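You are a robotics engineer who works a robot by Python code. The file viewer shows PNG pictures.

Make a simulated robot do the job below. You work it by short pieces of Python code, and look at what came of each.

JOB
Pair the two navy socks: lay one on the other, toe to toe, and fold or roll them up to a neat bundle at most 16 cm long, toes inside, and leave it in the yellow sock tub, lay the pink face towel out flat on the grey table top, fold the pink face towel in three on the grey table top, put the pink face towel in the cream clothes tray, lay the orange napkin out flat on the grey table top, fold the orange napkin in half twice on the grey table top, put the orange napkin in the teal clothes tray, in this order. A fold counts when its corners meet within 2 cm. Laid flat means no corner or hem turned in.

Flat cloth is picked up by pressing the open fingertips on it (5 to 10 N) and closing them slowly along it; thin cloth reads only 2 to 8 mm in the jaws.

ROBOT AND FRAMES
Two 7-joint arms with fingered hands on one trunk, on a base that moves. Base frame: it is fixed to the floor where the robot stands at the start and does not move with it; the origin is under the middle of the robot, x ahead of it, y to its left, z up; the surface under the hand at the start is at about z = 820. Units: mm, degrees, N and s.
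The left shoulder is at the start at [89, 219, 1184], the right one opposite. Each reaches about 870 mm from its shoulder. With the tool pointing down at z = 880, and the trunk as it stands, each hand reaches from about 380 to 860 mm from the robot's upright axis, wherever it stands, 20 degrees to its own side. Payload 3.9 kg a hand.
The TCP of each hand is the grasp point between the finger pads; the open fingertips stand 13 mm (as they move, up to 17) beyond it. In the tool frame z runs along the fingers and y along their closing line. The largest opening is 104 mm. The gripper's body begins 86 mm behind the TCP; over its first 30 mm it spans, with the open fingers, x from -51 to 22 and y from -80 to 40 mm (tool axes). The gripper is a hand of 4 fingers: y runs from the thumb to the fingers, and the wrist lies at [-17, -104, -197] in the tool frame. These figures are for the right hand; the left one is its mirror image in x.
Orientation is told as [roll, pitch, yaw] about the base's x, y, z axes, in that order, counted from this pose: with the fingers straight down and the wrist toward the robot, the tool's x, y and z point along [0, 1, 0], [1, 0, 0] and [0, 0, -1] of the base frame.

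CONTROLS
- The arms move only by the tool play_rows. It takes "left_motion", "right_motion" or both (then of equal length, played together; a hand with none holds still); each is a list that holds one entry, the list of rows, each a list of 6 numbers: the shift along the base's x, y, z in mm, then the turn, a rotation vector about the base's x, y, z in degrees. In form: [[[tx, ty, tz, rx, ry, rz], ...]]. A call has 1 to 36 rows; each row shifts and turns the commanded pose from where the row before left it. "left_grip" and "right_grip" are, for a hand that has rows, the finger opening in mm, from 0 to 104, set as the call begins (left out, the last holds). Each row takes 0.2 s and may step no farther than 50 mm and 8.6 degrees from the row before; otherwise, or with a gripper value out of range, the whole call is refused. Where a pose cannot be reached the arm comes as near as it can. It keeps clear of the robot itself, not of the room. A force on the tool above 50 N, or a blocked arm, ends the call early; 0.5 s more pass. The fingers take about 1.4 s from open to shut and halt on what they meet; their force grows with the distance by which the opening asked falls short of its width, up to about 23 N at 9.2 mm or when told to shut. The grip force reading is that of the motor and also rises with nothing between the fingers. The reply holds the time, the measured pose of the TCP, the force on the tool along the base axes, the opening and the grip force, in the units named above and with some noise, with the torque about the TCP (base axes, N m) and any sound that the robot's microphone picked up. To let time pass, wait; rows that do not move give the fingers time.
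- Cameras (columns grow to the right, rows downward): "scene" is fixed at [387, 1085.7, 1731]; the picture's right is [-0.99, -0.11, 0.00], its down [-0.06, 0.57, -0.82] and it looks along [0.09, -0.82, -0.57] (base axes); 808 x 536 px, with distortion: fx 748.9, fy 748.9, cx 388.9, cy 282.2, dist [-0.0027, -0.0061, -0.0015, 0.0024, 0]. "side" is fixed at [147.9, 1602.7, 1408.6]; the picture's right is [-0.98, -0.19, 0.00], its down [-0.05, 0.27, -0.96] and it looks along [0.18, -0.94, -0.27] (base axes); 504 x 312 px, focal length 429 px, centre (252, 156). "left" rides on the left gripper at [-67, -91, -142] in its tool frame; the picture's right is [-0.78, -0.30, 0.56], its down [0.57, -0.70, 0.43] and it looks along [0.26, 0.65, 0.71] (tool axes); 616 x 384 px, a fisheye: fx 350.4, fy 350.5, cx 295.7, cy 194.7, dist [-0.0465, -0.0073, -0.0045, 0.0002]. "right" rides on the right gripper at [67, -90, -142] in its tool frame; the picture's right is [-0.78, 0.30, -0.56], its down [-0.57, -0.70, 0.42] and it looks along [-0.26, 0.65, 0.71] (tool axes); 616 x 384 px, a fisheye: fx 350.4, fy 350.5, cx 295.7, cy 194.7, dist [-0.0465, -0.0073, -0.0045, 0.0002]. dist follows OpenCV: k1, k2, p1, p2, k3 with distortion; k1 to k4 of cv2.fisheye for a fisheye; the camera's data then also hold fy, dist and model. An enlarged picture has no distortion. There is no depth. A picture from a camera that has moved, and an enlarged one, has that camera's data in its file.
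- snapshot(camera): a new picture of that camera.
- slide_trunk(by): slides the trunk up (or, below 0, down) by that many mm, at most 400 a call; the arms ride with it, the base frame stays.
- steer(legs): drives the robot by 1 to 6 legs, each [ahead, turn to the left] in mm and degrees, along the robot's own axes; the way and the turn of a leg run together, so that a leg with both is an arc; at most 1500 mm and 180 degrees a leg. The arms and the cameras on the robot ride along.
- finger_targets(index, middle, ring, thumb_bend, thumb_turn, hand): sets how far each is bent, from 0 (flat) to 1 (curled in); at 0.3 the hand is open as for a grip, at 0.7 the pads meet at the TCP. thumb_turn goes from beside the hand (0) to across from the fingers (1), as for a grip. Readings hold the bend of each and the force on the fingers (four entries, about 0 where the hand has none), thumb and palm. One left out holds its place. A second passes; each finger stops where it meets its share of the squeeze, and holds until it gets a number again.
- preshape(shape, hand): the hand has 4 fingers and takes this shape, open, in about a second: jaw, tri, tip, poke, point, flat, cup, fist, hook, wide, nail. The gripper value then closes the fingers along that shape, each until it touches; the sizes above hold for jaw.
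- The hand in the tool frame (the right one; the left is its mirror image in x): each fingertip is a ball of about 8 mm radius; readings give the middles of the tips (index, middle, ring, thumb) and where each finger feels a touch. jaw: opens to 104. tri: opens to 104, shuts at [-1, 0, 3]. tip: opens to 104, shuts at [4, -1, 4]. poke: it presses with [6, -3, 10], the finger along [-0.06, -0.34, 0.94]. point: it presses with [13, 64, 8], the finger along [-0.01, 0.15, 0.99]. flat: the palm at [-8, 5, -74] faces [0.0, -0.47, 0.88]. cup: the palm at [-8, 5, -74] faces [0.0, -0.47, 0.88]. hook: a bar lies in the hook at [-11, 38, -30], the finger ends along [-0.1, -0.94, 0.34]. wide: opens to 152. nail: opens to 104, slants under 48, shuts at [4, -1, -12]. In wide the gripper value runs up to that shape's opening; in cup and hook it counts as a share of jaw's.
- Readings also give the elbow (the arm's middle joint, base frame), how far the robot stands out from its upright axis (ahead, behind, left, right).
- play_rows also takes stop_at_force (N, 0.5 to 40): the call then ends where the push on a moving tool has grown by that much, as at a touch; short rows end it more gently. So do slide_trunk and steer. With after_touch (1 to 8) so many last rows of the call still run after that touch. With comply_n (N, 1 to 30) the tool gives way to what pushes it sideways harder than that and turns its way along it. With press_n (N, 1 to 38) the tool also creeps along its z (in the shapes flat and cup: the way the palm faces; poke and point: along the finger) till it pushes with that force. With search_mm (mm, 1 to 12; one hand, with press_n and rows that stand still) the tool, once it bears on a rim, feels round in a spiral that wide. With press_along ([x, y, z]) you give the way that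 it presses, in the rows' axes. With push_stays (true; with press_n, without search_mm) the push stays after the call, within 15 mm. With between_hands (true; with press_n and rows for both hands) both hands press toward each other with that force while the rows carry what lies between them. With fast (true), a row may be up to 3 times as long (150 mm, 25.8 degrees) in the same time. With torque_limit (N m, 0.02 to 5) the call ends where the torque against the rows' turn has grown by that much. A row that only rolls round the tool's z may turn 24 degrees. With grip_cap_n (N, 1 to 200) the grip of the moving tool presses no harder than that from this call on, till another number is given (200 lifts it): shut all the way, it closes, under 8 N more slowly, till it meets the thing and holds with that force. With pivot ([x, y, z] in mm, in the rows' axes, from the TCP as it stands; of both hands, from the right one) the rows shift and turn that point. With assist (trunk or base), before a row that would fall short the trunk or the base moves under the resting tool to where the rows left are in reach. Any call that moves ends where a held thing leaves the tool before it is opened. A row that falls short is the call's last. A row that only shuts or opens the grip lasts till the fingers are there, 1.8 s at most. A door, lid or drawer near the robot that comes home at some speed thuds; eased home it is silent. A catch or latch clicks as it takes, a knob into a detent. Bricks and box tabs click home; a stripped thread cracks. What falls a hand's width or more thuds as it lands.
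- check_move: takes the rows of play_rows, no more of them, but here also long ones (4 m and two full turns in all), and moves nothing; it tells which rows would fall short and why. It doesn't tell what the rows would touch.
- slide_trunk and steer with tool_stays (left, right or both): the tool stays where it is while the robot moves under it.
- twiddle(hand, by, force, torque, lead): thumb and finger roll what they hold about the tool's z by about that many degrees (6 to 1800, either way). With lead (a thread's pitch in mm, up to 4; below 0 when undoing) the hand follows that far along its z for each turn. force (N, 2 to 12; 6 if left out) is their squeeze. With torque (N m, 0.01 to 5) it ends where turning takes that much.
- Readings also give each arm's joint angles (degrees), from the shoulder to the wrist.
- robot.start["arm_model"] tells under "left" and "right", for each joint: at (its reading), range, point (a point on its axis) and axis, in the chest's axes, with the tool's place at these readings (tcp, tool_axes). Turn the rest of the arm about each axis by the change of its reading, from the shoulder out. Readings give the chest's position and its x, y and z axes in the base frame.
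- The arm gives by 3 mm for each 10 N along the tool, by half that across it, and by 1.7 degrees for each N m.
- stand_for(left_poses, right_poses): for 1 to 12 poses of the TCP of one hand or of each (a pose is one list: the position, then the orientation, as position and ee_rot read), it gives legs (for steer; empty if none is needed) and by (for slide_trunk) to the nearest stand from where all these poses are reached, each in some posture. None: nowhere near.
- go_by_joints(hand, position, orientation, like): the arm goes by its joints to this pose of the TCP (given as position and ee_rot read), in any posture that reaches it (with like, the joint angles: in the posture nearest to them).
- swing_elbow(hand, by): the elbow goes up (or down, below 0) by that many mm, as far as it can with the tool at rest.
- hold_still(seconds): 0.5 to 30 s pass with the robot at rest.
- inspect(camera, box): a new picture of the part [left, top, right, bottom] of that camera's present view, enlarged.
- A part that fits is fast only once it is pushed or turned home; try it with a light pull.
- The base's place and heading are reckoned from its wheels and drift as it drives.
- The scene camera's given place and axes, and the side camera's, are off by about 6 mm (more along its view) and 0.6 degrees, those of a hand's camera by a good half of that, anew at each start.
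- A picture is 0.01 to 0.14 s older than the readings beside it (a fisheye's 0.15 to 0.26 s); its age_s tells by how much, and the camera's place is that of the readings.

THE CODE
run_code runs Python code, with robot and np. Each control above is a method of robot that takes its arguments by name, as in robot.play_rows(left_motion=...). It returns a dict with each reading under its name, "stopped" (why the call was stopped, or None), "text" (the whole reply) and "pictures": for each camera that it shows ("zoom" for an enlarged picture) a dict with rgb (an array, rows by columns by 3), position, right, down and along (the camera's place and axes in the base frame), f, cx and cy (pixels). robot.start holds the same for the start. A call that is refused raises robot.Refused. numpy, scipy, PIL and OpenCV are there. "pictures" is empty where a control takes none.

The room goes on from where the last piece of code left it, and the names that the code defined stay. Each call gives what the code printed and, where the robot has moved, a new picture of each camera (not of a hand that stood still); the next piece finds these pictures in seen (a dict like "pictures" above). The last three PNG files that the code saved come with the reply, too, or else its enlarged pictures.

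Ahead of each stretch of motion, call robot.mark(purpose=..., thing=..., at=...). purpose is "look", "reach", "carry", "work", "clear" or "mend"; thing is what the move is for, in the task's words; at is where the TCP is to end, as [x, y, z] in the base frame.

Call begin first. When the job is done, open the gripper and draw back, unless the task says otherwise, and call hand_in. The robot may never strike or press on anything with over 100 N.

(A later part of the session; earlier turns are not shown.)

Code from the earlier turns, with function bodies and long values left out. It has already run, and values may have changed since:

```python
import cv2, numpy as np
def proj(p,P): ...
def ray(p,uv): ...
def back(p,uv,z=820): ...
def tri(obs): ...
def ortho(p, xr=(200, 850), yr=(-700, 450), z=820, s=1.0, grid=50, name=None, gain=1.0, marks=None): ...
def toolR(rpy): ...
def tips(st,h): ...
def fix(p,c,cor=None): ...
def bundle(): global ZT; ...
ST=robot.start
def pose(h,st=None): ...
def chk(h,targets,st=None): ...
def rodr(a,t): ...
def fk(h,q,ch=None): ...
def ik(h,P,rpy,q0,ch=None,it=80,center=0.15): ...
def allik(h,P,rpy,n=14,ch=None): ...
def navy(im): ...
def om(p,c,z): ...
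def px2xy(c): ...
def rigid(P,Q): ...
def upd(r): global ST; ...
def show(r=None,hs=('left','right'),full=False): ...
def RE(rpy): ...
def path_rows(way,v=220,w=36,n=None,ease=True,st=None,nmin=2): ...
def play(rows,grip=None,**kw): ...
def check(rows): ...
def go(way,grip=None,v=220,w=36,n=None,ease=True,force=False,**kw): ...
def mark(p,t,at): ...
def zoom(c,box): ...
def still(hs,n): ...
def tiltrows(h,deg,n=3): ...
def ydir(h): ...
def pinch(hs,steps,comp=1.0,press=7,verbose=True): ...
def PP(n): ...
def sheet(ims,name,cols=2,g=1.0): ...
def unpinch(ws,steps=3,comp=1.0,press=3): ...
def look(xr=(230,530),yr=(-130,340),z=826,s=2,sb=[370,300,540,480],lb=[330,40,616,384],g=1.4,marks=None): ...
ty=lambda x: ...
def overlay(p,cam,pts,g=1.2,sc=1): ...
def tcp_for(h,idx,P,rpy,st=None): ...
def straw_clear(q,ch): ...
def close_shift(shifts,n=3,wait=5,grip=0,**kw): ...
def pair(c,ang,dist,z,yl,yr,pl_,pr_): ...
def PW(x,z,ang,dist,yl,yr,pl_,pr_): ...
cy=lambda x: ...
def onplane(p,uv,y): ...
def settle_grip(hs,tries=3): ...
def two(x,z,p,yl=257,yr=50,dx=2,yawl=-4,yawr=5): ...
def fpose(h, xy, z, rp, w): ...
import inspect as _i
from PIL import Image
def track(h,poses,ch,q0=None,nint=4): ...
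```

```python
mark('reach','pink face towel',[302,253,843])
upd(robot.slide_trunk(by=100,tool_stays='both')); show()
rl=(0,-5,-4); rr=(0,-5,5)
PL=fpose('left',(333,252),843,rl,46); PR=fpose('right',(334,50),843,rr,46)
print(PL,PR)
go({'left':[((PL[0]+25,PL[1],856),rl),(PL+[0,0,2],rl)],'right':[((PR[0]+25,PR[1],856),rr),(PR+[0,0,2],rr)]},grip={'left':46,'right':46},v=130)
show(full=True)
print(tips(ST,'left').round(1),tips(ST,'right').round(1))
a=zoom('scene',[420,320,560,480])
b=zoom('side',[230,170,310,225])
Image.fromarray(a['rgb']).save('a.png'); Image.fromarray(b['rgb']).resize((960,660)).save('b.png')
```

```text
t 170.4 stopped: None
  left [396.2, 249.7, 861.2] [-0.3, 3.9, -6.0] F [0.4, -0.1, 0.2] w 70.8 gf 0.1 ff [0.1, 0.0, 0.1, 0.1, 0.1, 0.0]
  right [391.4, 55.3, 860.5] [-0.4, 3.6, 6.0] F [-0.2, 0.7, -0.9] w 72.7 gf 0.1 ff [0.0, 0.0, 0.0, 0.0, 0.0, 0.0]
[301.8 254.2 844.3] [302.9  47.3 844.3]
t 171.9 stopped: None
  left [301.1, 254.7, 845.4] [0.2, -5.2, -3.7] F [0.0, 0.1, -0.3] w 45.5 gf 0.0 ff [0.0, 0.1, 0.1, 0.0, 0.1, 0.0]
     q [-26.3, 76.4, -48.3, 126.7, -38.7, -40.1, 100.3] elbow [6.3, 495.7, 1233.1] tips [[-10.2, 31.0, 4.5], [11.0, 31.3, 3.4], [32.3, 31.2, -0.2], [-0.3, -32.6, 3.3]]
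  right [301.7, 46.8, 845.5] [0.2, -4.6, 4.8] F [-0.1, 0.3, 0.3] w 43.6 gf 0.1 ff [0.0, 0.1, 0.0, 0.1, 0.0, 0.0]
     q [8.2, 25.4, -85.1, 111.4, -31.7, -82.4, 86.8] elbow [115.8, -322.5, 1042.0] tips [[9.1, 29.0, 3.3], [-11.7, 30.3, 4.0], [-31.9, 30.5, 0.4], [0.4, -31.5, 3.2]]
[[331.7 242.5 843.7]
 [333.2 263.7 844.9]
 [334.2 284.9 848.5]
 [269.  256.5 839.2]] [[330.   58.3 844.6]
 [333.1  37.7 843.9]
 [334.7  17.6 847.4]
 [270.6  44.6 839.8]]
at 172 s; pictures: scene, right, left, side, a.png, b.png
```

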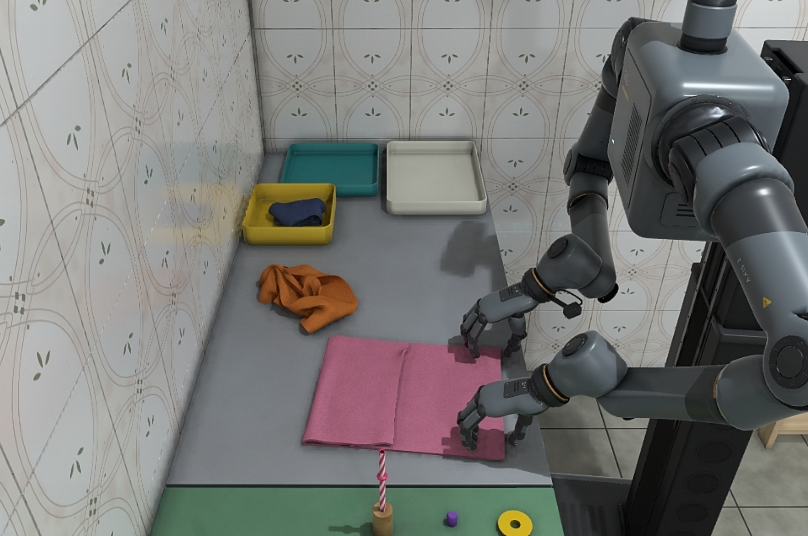

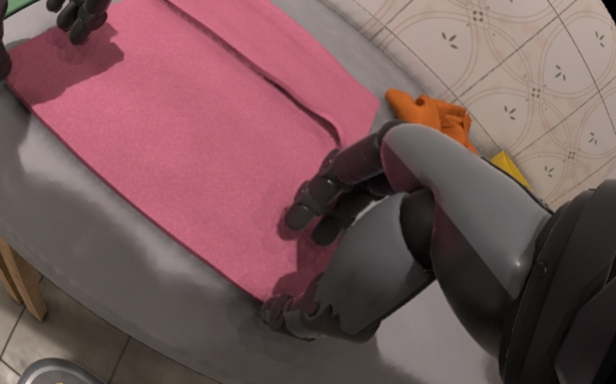

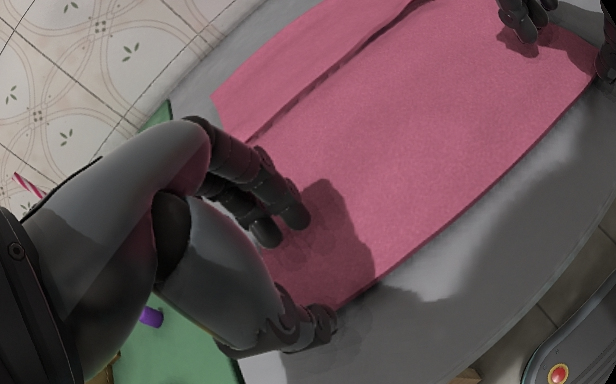

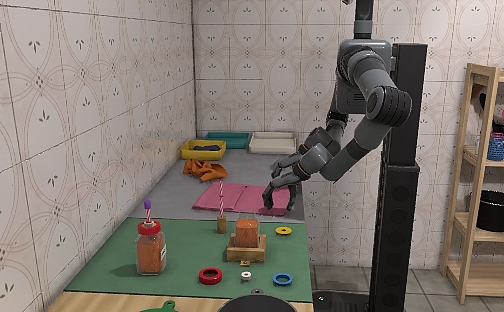

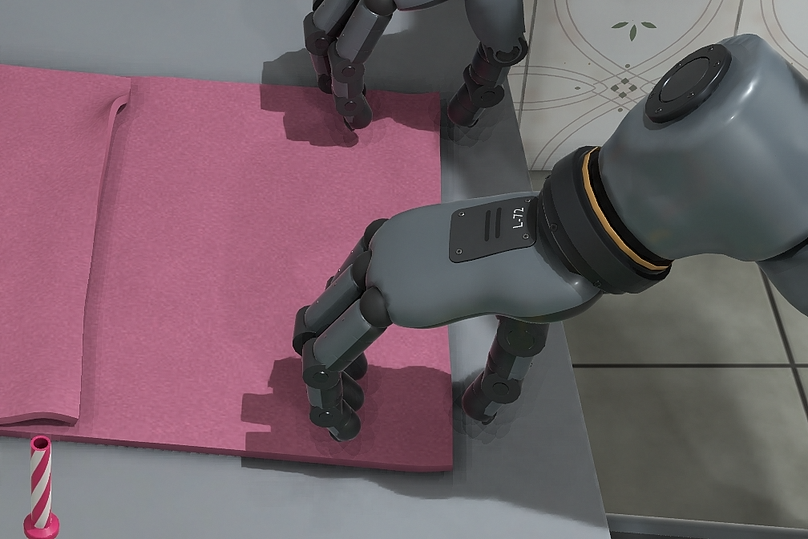

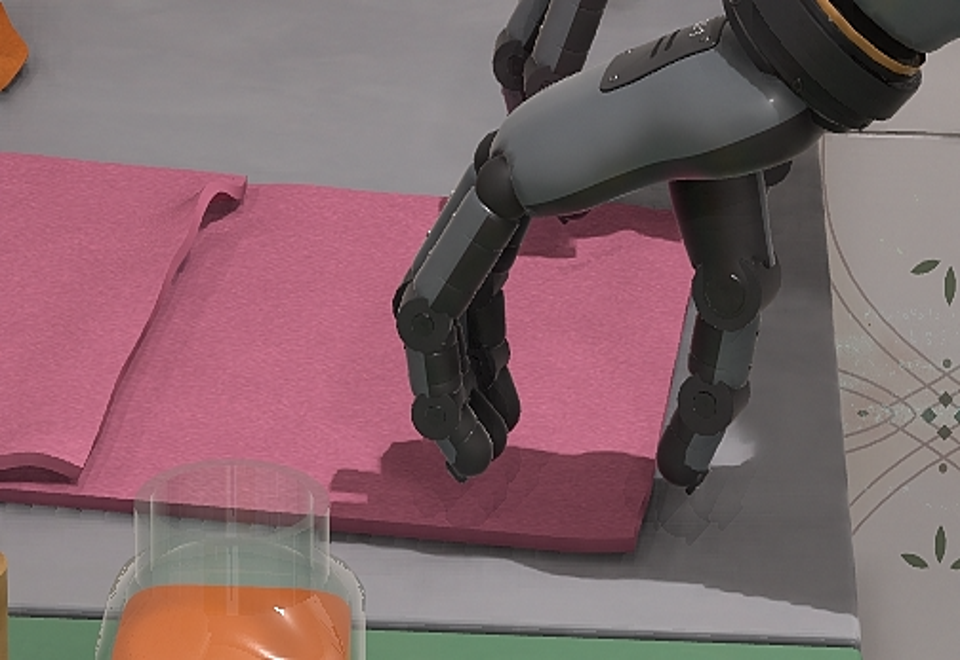

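```python
hs=('left','right')
mark('reach','pink face towel',[320,254,835])
play(still(hs,4),press_n=6); show()
print(tips(ST,'left').round(1),tips(ST,'right').round(1))
pinch(hs,[32,19],comp=1.0,press=6)
print(tips(ST,'left').round(1),tips(ST,'right').round(1))
a=zoom('scene',[420,320,560,480])
b=zoom('side',[230,170,310,225])
Image.fromarray(a['rgb']).save('a.png'); Image.fromarray(b['rgb']).resize((960,660)).save('b.png')
```

```text
t 173.0 stopped: None
  left [303.1, 253.6, 838.8] [0.1, -5.1, -3.8] F [-0.7, -0.2, -0.6] w 45.8 gf 0.1 ff [0.0, 0.1, 0.0, 0.0, 0.0, 0.0]
  right [303.3, 48.0, 836.3] [0.1, -4.6, 4.8] F [-0.4, -1.5, -0.7] w 45.5 gf 0.0 ff [0.0, 0.0, 0.0, 0.0, 0.0, 0.0]
[[333.6 241.4 837.1]
 [335.2 262.5 838.2]
 [336.2 283.8 841.8]
 [271.  255.4 832.6]] [[332.8  60.4 834.9]
 [335.3  39.2 835. ]
 [336.3  18.8 838.3]
 [271.7  44.9 830.8]]
t 173.9 stopped: None
  left [308.9, 254.2, 838.6] [0.1, -5.1, -3.8] F [-0.3, -0.4, 0.0] w 32.9 gf 0.0 ff [0.1, 0.0, 0.0, 0.1, 0.0, 0.0]
  right [309.2, 48.1, 834.5] [0.2, -4.6, 4.9] F [-0.1, -0.8, 0.0] w 30.9 gf 9.0 ff [0.0, 0.1, 0.0, 0.0, 0.1, 0.0]
t 174.9 stopped: None
  left [314.6, 252.9, 837.7] [0.1, -5.1, -3.8] F [-0.3, -0.3, 0.7] w 18.7 gf 0.0 ff [0.0, 0.0, 0.0, 0.0, 0.0, 0.0]
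  right [316.4, 48.1, 833.5] [0.3, -4.9, 4.8] F [-0.1, -0.5, 5.5] w 15.2 gf 5.2 ff [0.0, 0.1, 0.1, 0.0, 0.0, 0.0]
[[329.  243.9 834.6]
 [332.8 262.  834.7]
 [330.9 283.  838.9]
 [300.1 254.3 833.9]] [[327.5  57.1 830.8]
 [331.9  38.4 831.5]
 [330.5  18.9 833.5]
 [309.4  48.9 833. ]]
at 175 s; pictures: scene, right, left, side, a.png, b.png
```

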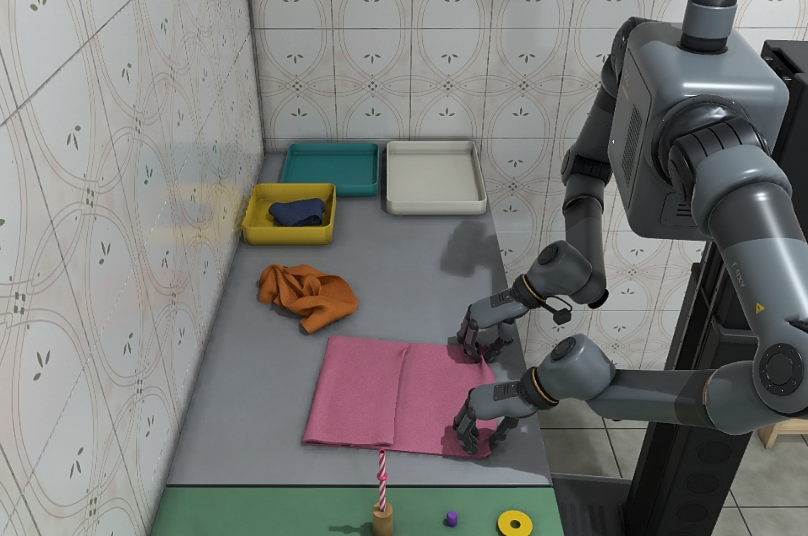

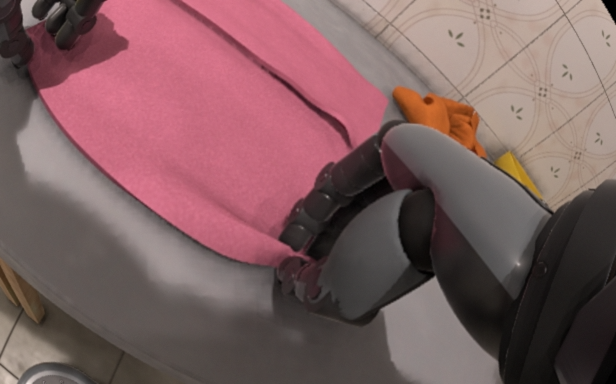

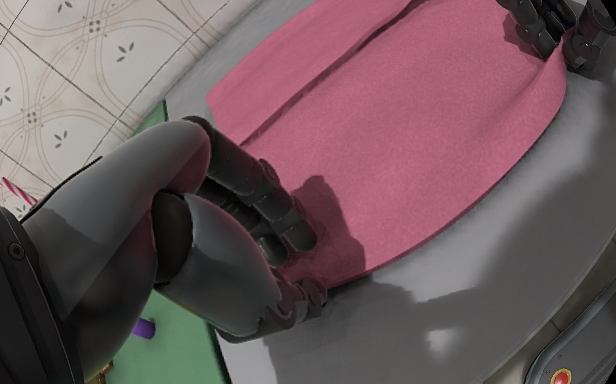

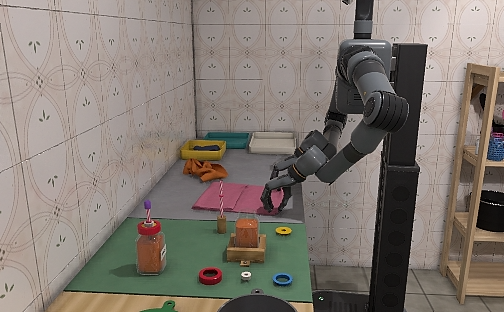

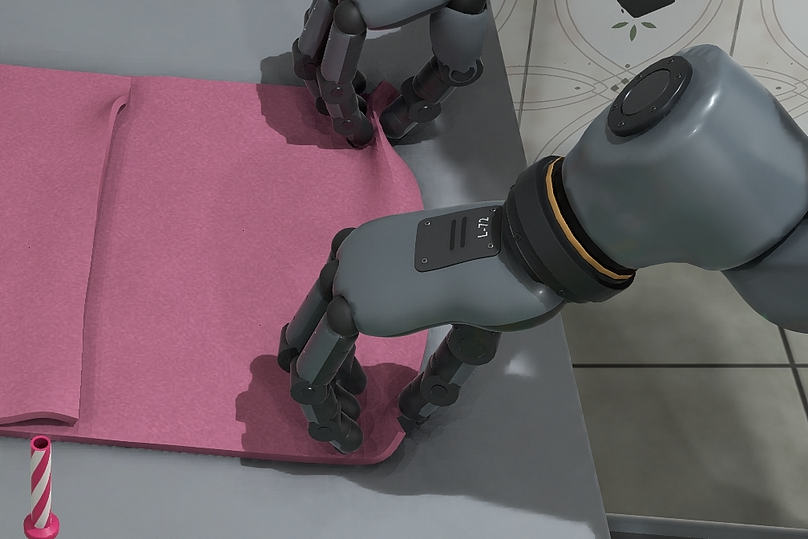

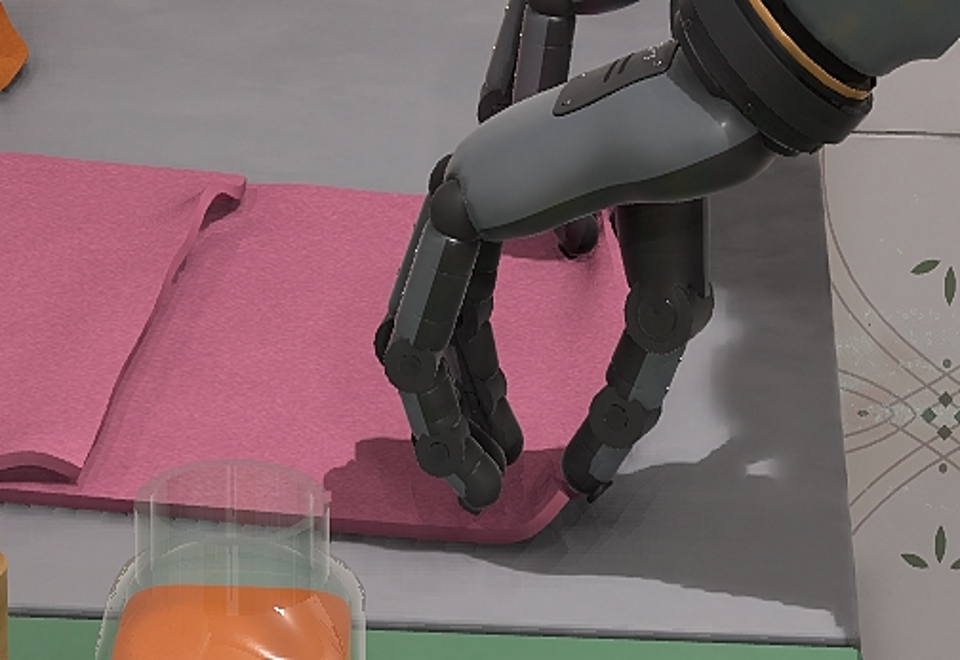

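```python
a=zoom('scene',[455,410,525,470]); b=zoom('left',[230,200,390,340]); c=zoom('right',[0,0,130,100]); d=zoom('right',[230,190,370,310]); e=zoom('scene',[455,325,525,385]); f=zoom('left',[490,0,616,100])
sheet([x['rgb'] for x in (a,e)],'s1.png',cols=2,g=1.5)
sheet([x['rgb'] for x in (b,c,d,f)],'s2.png',cols=2,g=1.6)
```

```text
at 175 s; pictures: s1.png, s2.png
```

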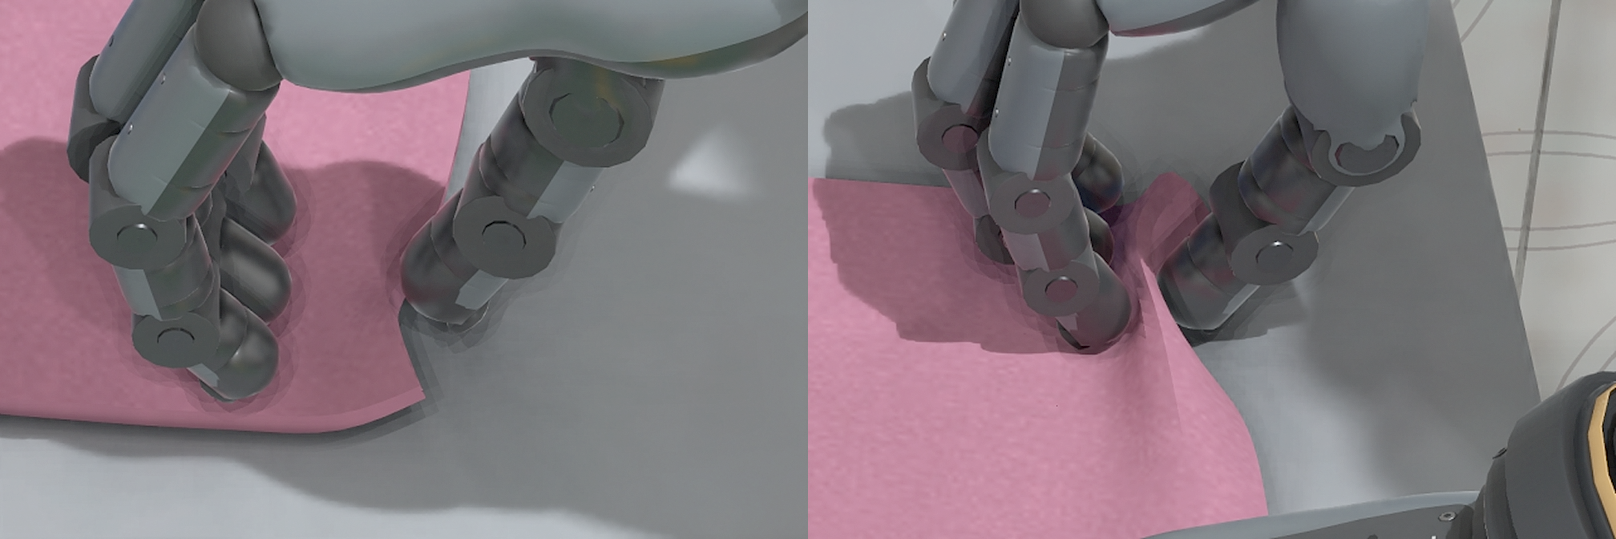

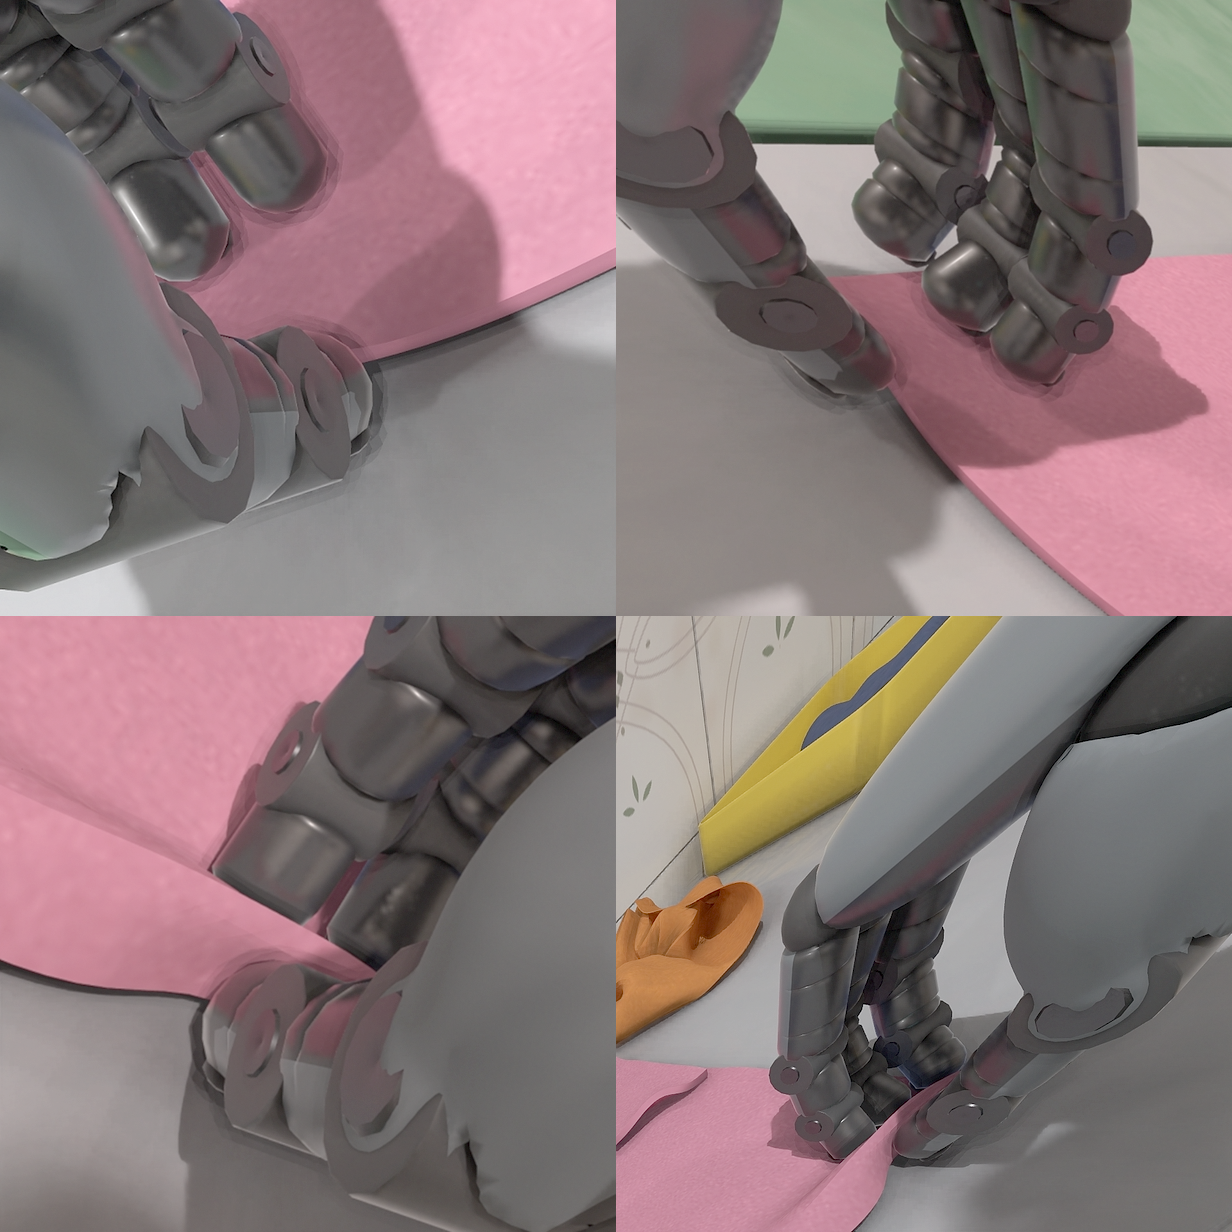

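```python
mark('mend','pink face towel',[312,253,834])
d=ydir('left')*(42-ST['left_width'])/2
rows=np.vstack([np.tile(np.r_[d/3,0,0,0],(3,1)),[[0,0,-3,0,0,0]]])
play({'left':rows},grip={'left':42}); show(hs=('left',)); print(tips(ST,'left').round(1))
for k in range(3):
    play(still(('left',),3),press_n=6); show(hs=('left',))
    if ST['left_contact_force'][2]>3.5: break
print(tips(ST,'left').round(1))
a=zoom('scene',[445,410,525,470]); c=zoom('right',[0,0,130,100])
sheet([a['rgb'],c['rgb']],'s1.png',cols=2,g=1.5)
```

```text
t 176.5 stopped: None
  left [326.6, 252.4, 835.0] [0.1, -5.1, -3.8] F [-0.2, 0.7, 5.2] w 40.9 gf 0.1 ff [0.0, 0.0, 0.1, 0.0, 4.2, 0.1]
[[353.6 241.5 834.7]
 [356.5 261.4 834.8]
 [357.1 282.7 837.6]
 [298.  254.3 829.5]]
t 177.4 stopped: None
  left [326.5, 252.4, 834.7] [0.1, -5.0, -3.8] F [-0.1, 0.1, 5.2] w 43.1 gf 0.0 ff [0.0, 0.1, 0.0, 0.0, 4.7, 0.0]
[[353.5 241.5 834.4]
 [356.4 261.4 834.5]
 [357.  282.7 837.2]
 [297.9 254.3 829.3]]
at 177 s; pictures: scene, left, side, s1.png
```

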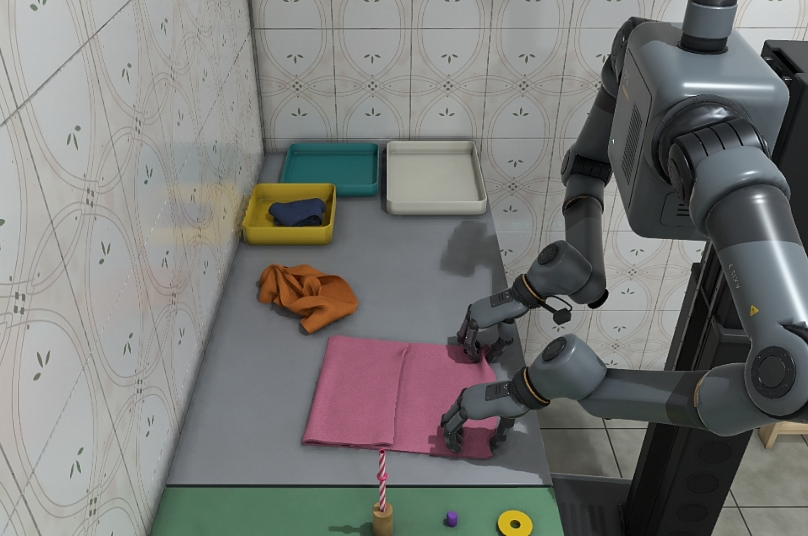

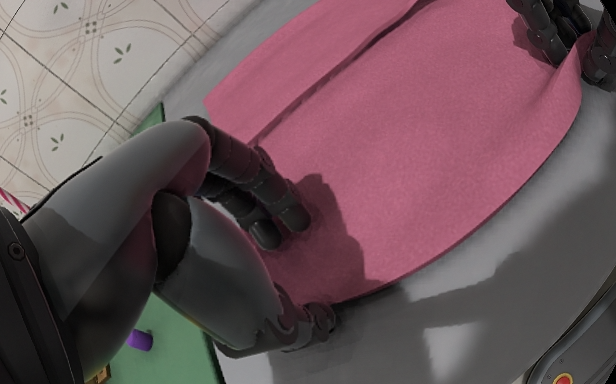

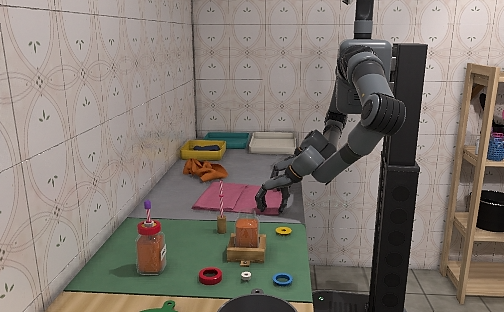

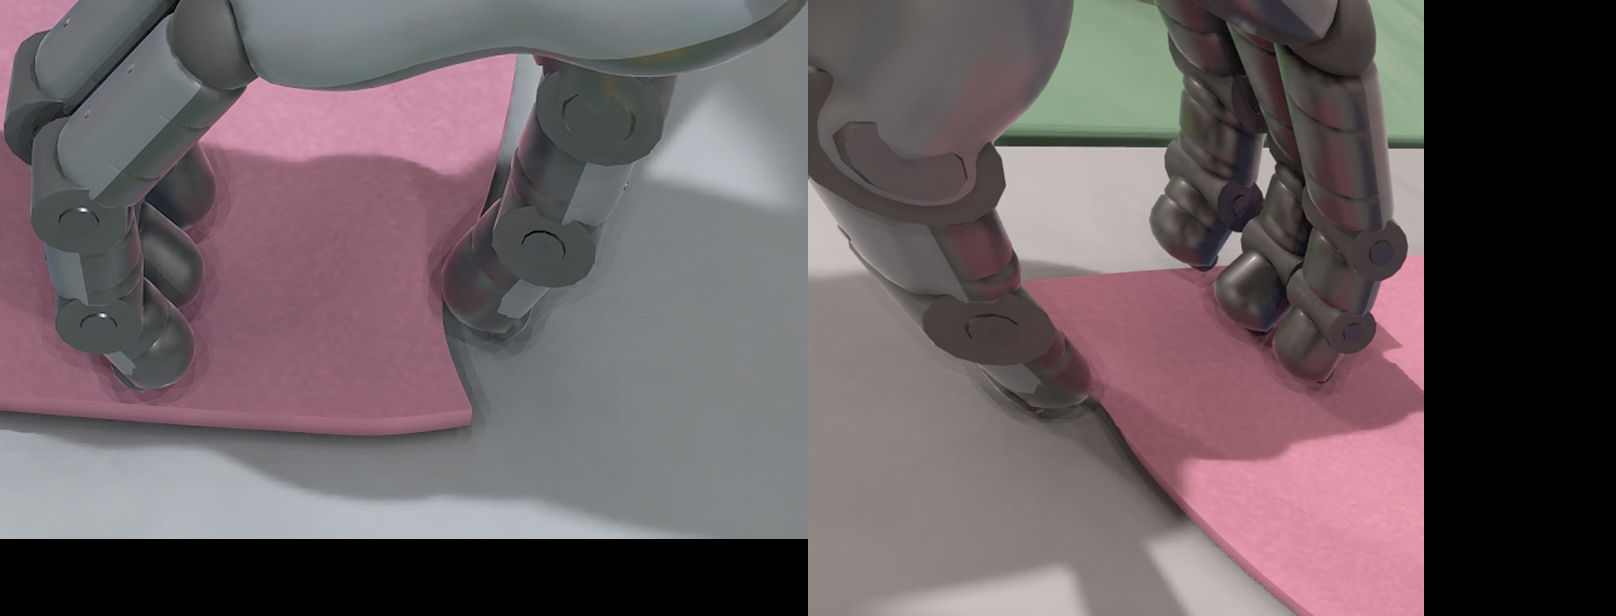

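```python
mark('reach','pink face towel',[327,253,834])
play({'left':np.array([[0,0,-0.5,0,1,0],[0,0,-0.5,0,1,0]],float)},grip={'left':34},press_n=7); show(hs=('left',))
pinch(('left',),[20],comp=0.0,press=7)
print(tips(ST,'left').round(1))
a=zoom('scene',[445,410,525,470]); c=zoom('right',[0,0,130,100])
sheet([a['rgb'],c['rgb']],'s1.png',cols=2,g=1.5)
```

```text
t 178.3 stopped: None
  left [326.8, 250.3, 832.5] [0.4, -3.0, -4.0] F [1.1, 0.5, 1.5] w 26.0 gf 6.0 ff [0.0, 0.0, 0.0, 0.0, 0.1, 0.0]
t 179.5 stopped: None
  left [327.4, 250.6, 833.3] [0.1, -3.5, -3.9] F [0.5, 0.9, 7.3] w 16.7 gf 1.0 ff [0.0, 0.1, 0.0, 0.1, 1.7, 0.1]
[[341.4 242.1 830.8]
 [343.7 261.  831.8]
 [340.5 279.9 834. ]
 [313.3 251.5 830. ]]
at 180 s; pictures: scene, left, side, s1.png
```

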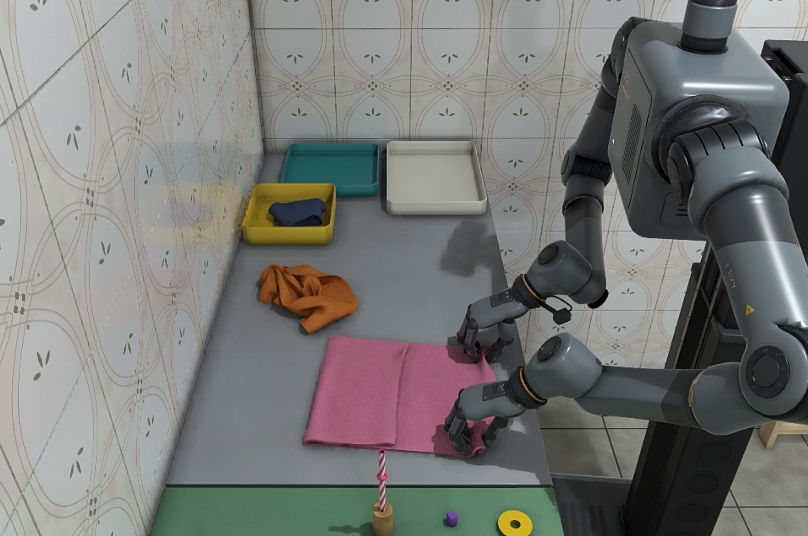

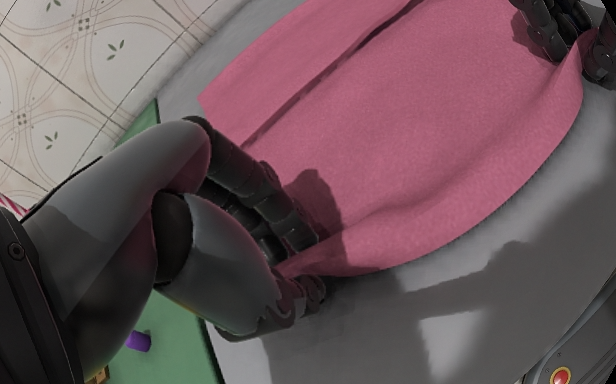

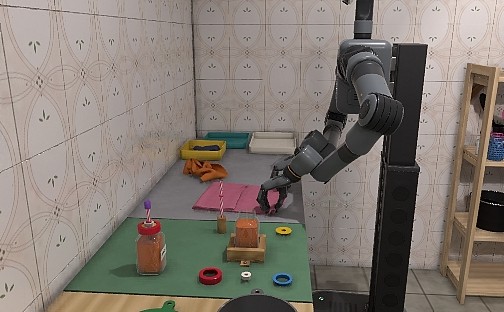

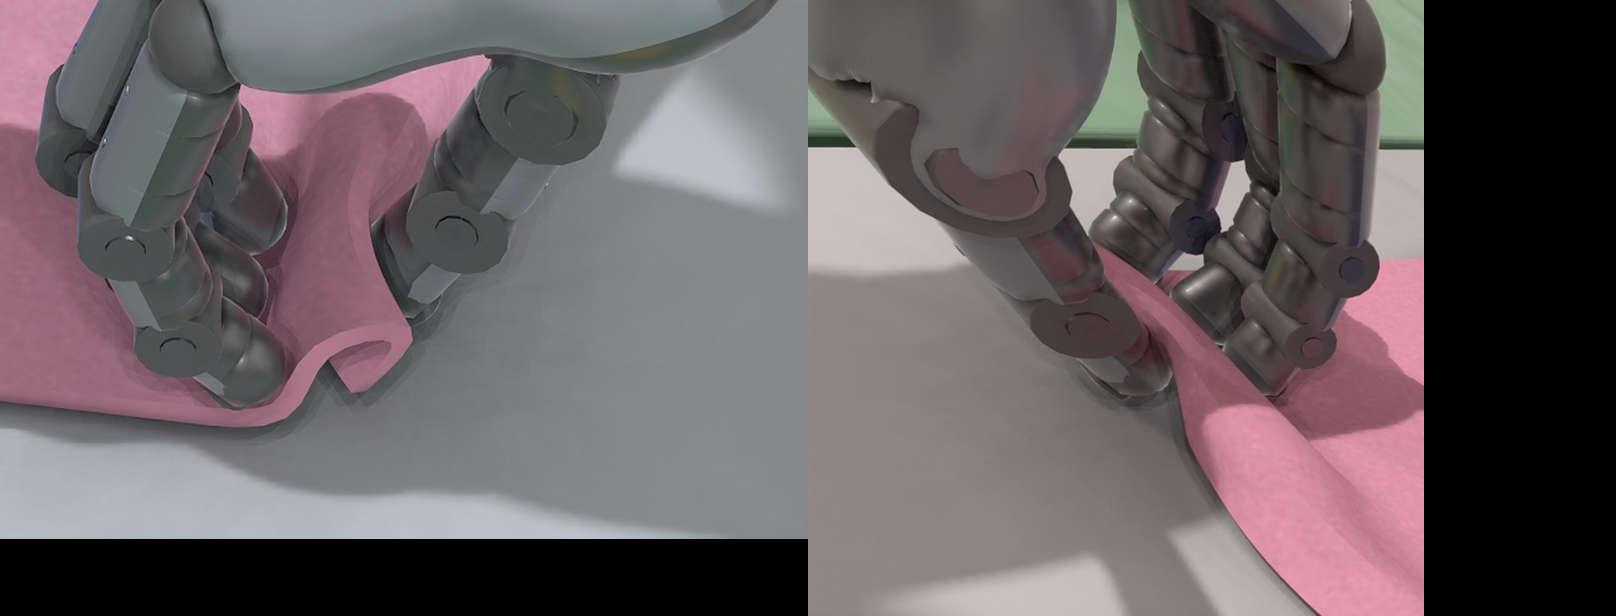

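```python
pinch(hs,[0],comp={'left':0.0,'right':0.5},press=5)
settle_grip(hs); show()
pl,pr=np.array(ST['left_position']),np.array(ST['right_position'])
mark('work','pink face towel',[365,252,935])
go({'left':[(pl+[5,0,25],(0,-3,-4)),((345,pl[1]+1,905),(0,-1,-4)),((375,pl[1]+1,940),(0,1,-4))],
    'right':[(pr+[8,0,25],(0,-3,5)),((343,pr[1]-1,905),(0,-1,5)),((375,pr[1]-1,940),(0,1,5))]},v=130)
show(full=True)
a=zoom('scene',[340,270,540,470]); b=zoom('side',[190,130,310,225])
Image.fromarray(a['rgb']).save('a.png'); Image.fromarray(b['rgb']).resize((960,660)).save('b.png')
```

```text
t 180.8 stopped: None
  left [327.2, 250.6, 833.6] [0.1, -3.4, -3.9] F [1.8, 0.3, 4.6] w 8.8 gf 22.7 ff [0.0, 0.0, 0.0, 0.0, 0.1, 0.0]
  right [317.9, 49.4, 835.5] [0.2, -4.9, 4.8] F [-1.8, 1.0, 5.2] w 6.6 gf 22.8 ff [0.1, 0.0, 0.1, 0.0, 0.0, 0.1]
t 180.8 stopped: None
  left [327.2, 250.6, 833.6] [0.1, -3.4, -3.9] F [1.8, 0.3, 4.6] w 8.8 gf 22.7 ff [0.0, 0.0, 0.0, 0.0, 0.1, 0.0]
  right [317.9, 49.4, 835.5] [0.2, -4.9, 4.8] F [-1.8, 1.0, 5.2] w 6.6 gf 22.8 ff [0.1, 0.0, 0.1, 0.0, 0.0, 0.1]
t 182.5 stopped: None
  left [376.1, 253.7, 937.5] [-0.1, 1.1, -3.9] F [0.4, -0.3, -0.5] w 4.2 gf 23.0 ff [0.0, 0.0, 0.0, 0.1, 0.0, 0.1]
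     q [-8.6, 89.9, -44.7, 141.2, 1.8, -47.4, 83.7] elbow [71.2, 514.3, 1289.3] tips [[-7.9, 11.2, 4.7], [10.7, 10.9, 4.0], [30.1, 5.0, -0.6], [-1.6, -5.6, 1.7]]
  right [376.1, 47.0, 934.9] [-0.1, 1.1, 5.0] F [0.0, -0.1, -0.1] w 3.3 gf 23.1 ff [0.0, 0.0, 0.0, 0.0, 0.0, 0.0]
     q [15.7, 20.4, -70.7, 119.8, -13.0, -93.1, 70.4] elbow [160.4, -295.8, 1043.0] tips [[8.9, 8.6, 3.6], [-10.8, 10.4, 2.6], [-29.7, 3.6, 0.4], [1.3, -8.0, 2.3]]
at 183 s; pictures: scene, right, left, side, a.png, b.png
```

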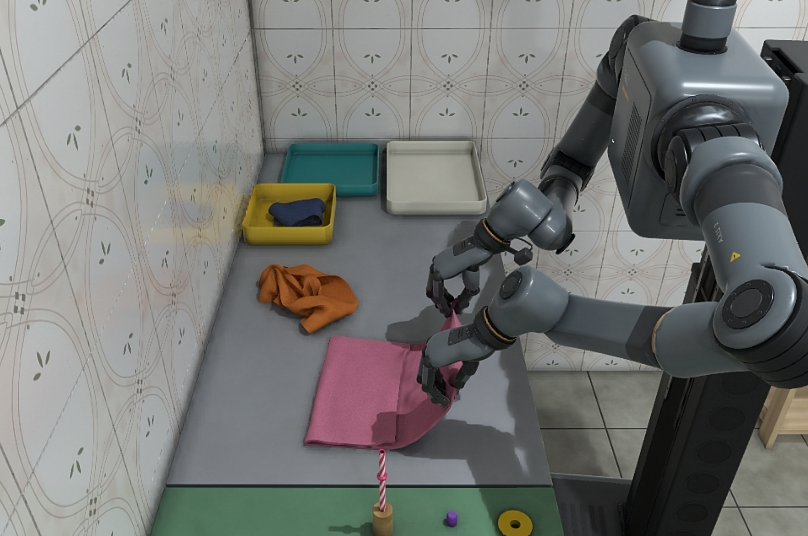

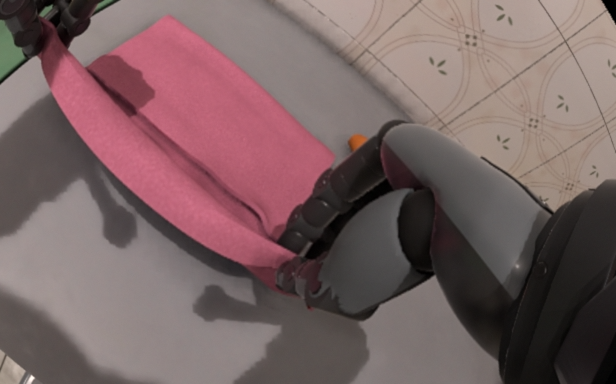

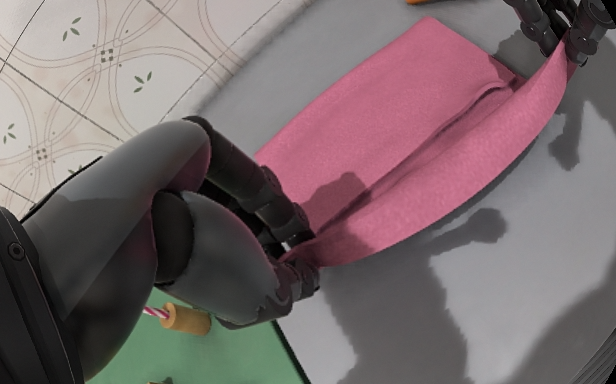

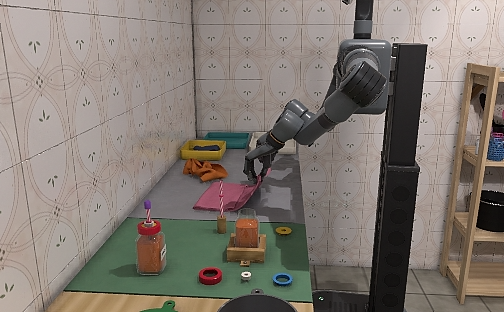

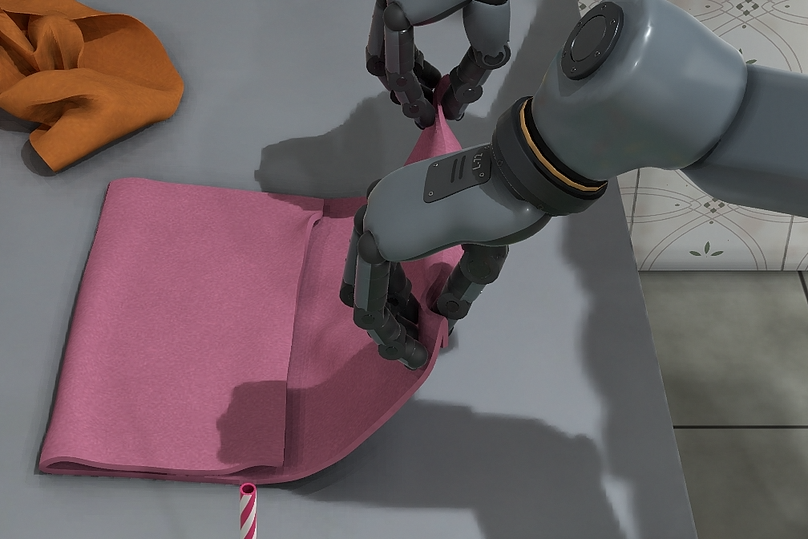

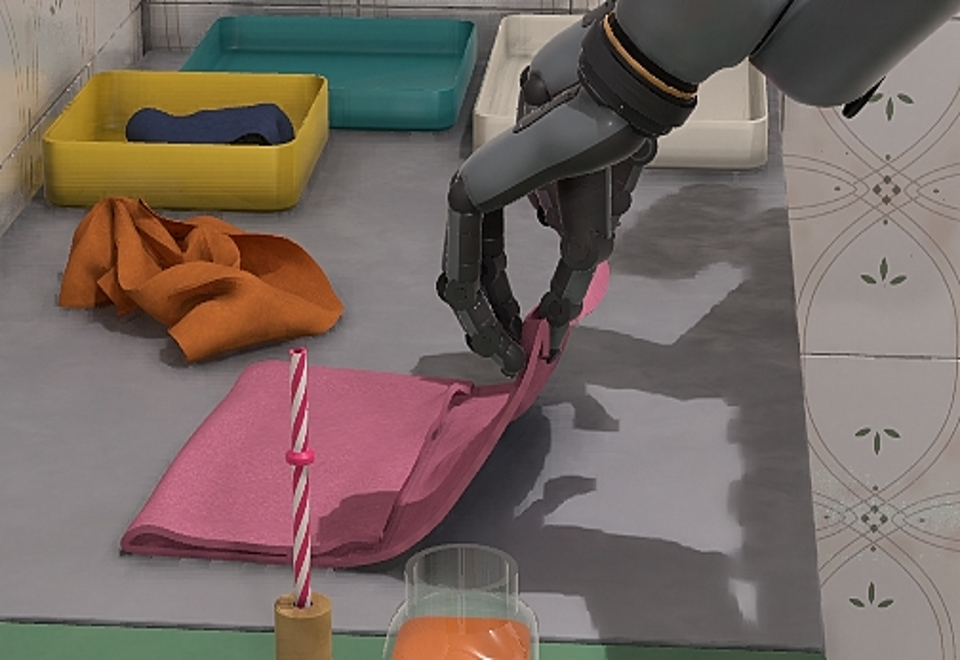

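```python
mark('work','pink face towel',[556,254,868])
pts=[(410,948,4),(452,951,8),(505,932,14),(540,898,19),(556,868,22)]
go({'left':[((x,255,z),(0,p,-4)) for x,z,p in pts],'right':[((x+3,47,z),(0,p,5)) for x,z,p in pts]},v=150)
show(full=True)
a=zoom('scene',[285,300,465,470]); b=zoom('side',[185,160,275,220])
Image.fromarray(a['rgb']).save('a.png'); Image.fromarray(b['rgb']).resize((960,600)).save('b.png')
ortho(fix(a,'scene'),(400,680),(-30,330),830,2.2,name='o.png')
```

```text
t 185.2 stopped: None
  left [554.4, 255.0, 867.9] [0.0, 22.1, -4.3] F [-0.8, -0.9, -0.1] w 3.8 gf 23.2 ff [0.1, 0.0, 0.1, 0.0, 0.0, 0.0]
     q [35.6, 56.3, -57.8, 95.0, 52.2, -62.8, 42.6] elbow [234.7, 432.7, 1186.0] tips [[-7.9, 11.2, 4.7], [11.7, 10.5, 2.4], [30.1, 5.0, -0.6], [-1.4, -5.9, 1.8]]
  right [559.5, 48.3, 867.7] [0.3, 22.3, 4.9] F [0.7, 1.4, -0.3] w 3.4 gf 23.1 ff [0.1, 0.1, 0.0, 0.0, 0.1, 0.0]
     q [43.4, 9.5, -56.1, 71.5, 29.1, -78.8, 54.6] elbow [289.8, -216.3, 1110.1] tips [[8.9, 8.6, 3.6], [-10.8, 10.4, 2.6], [-29.7, 3.6, 0.4], [1.3, -8.0, 2.3]]
at 185 s; pictures: scene, right, left, side, a.png, b.png, o.png
```

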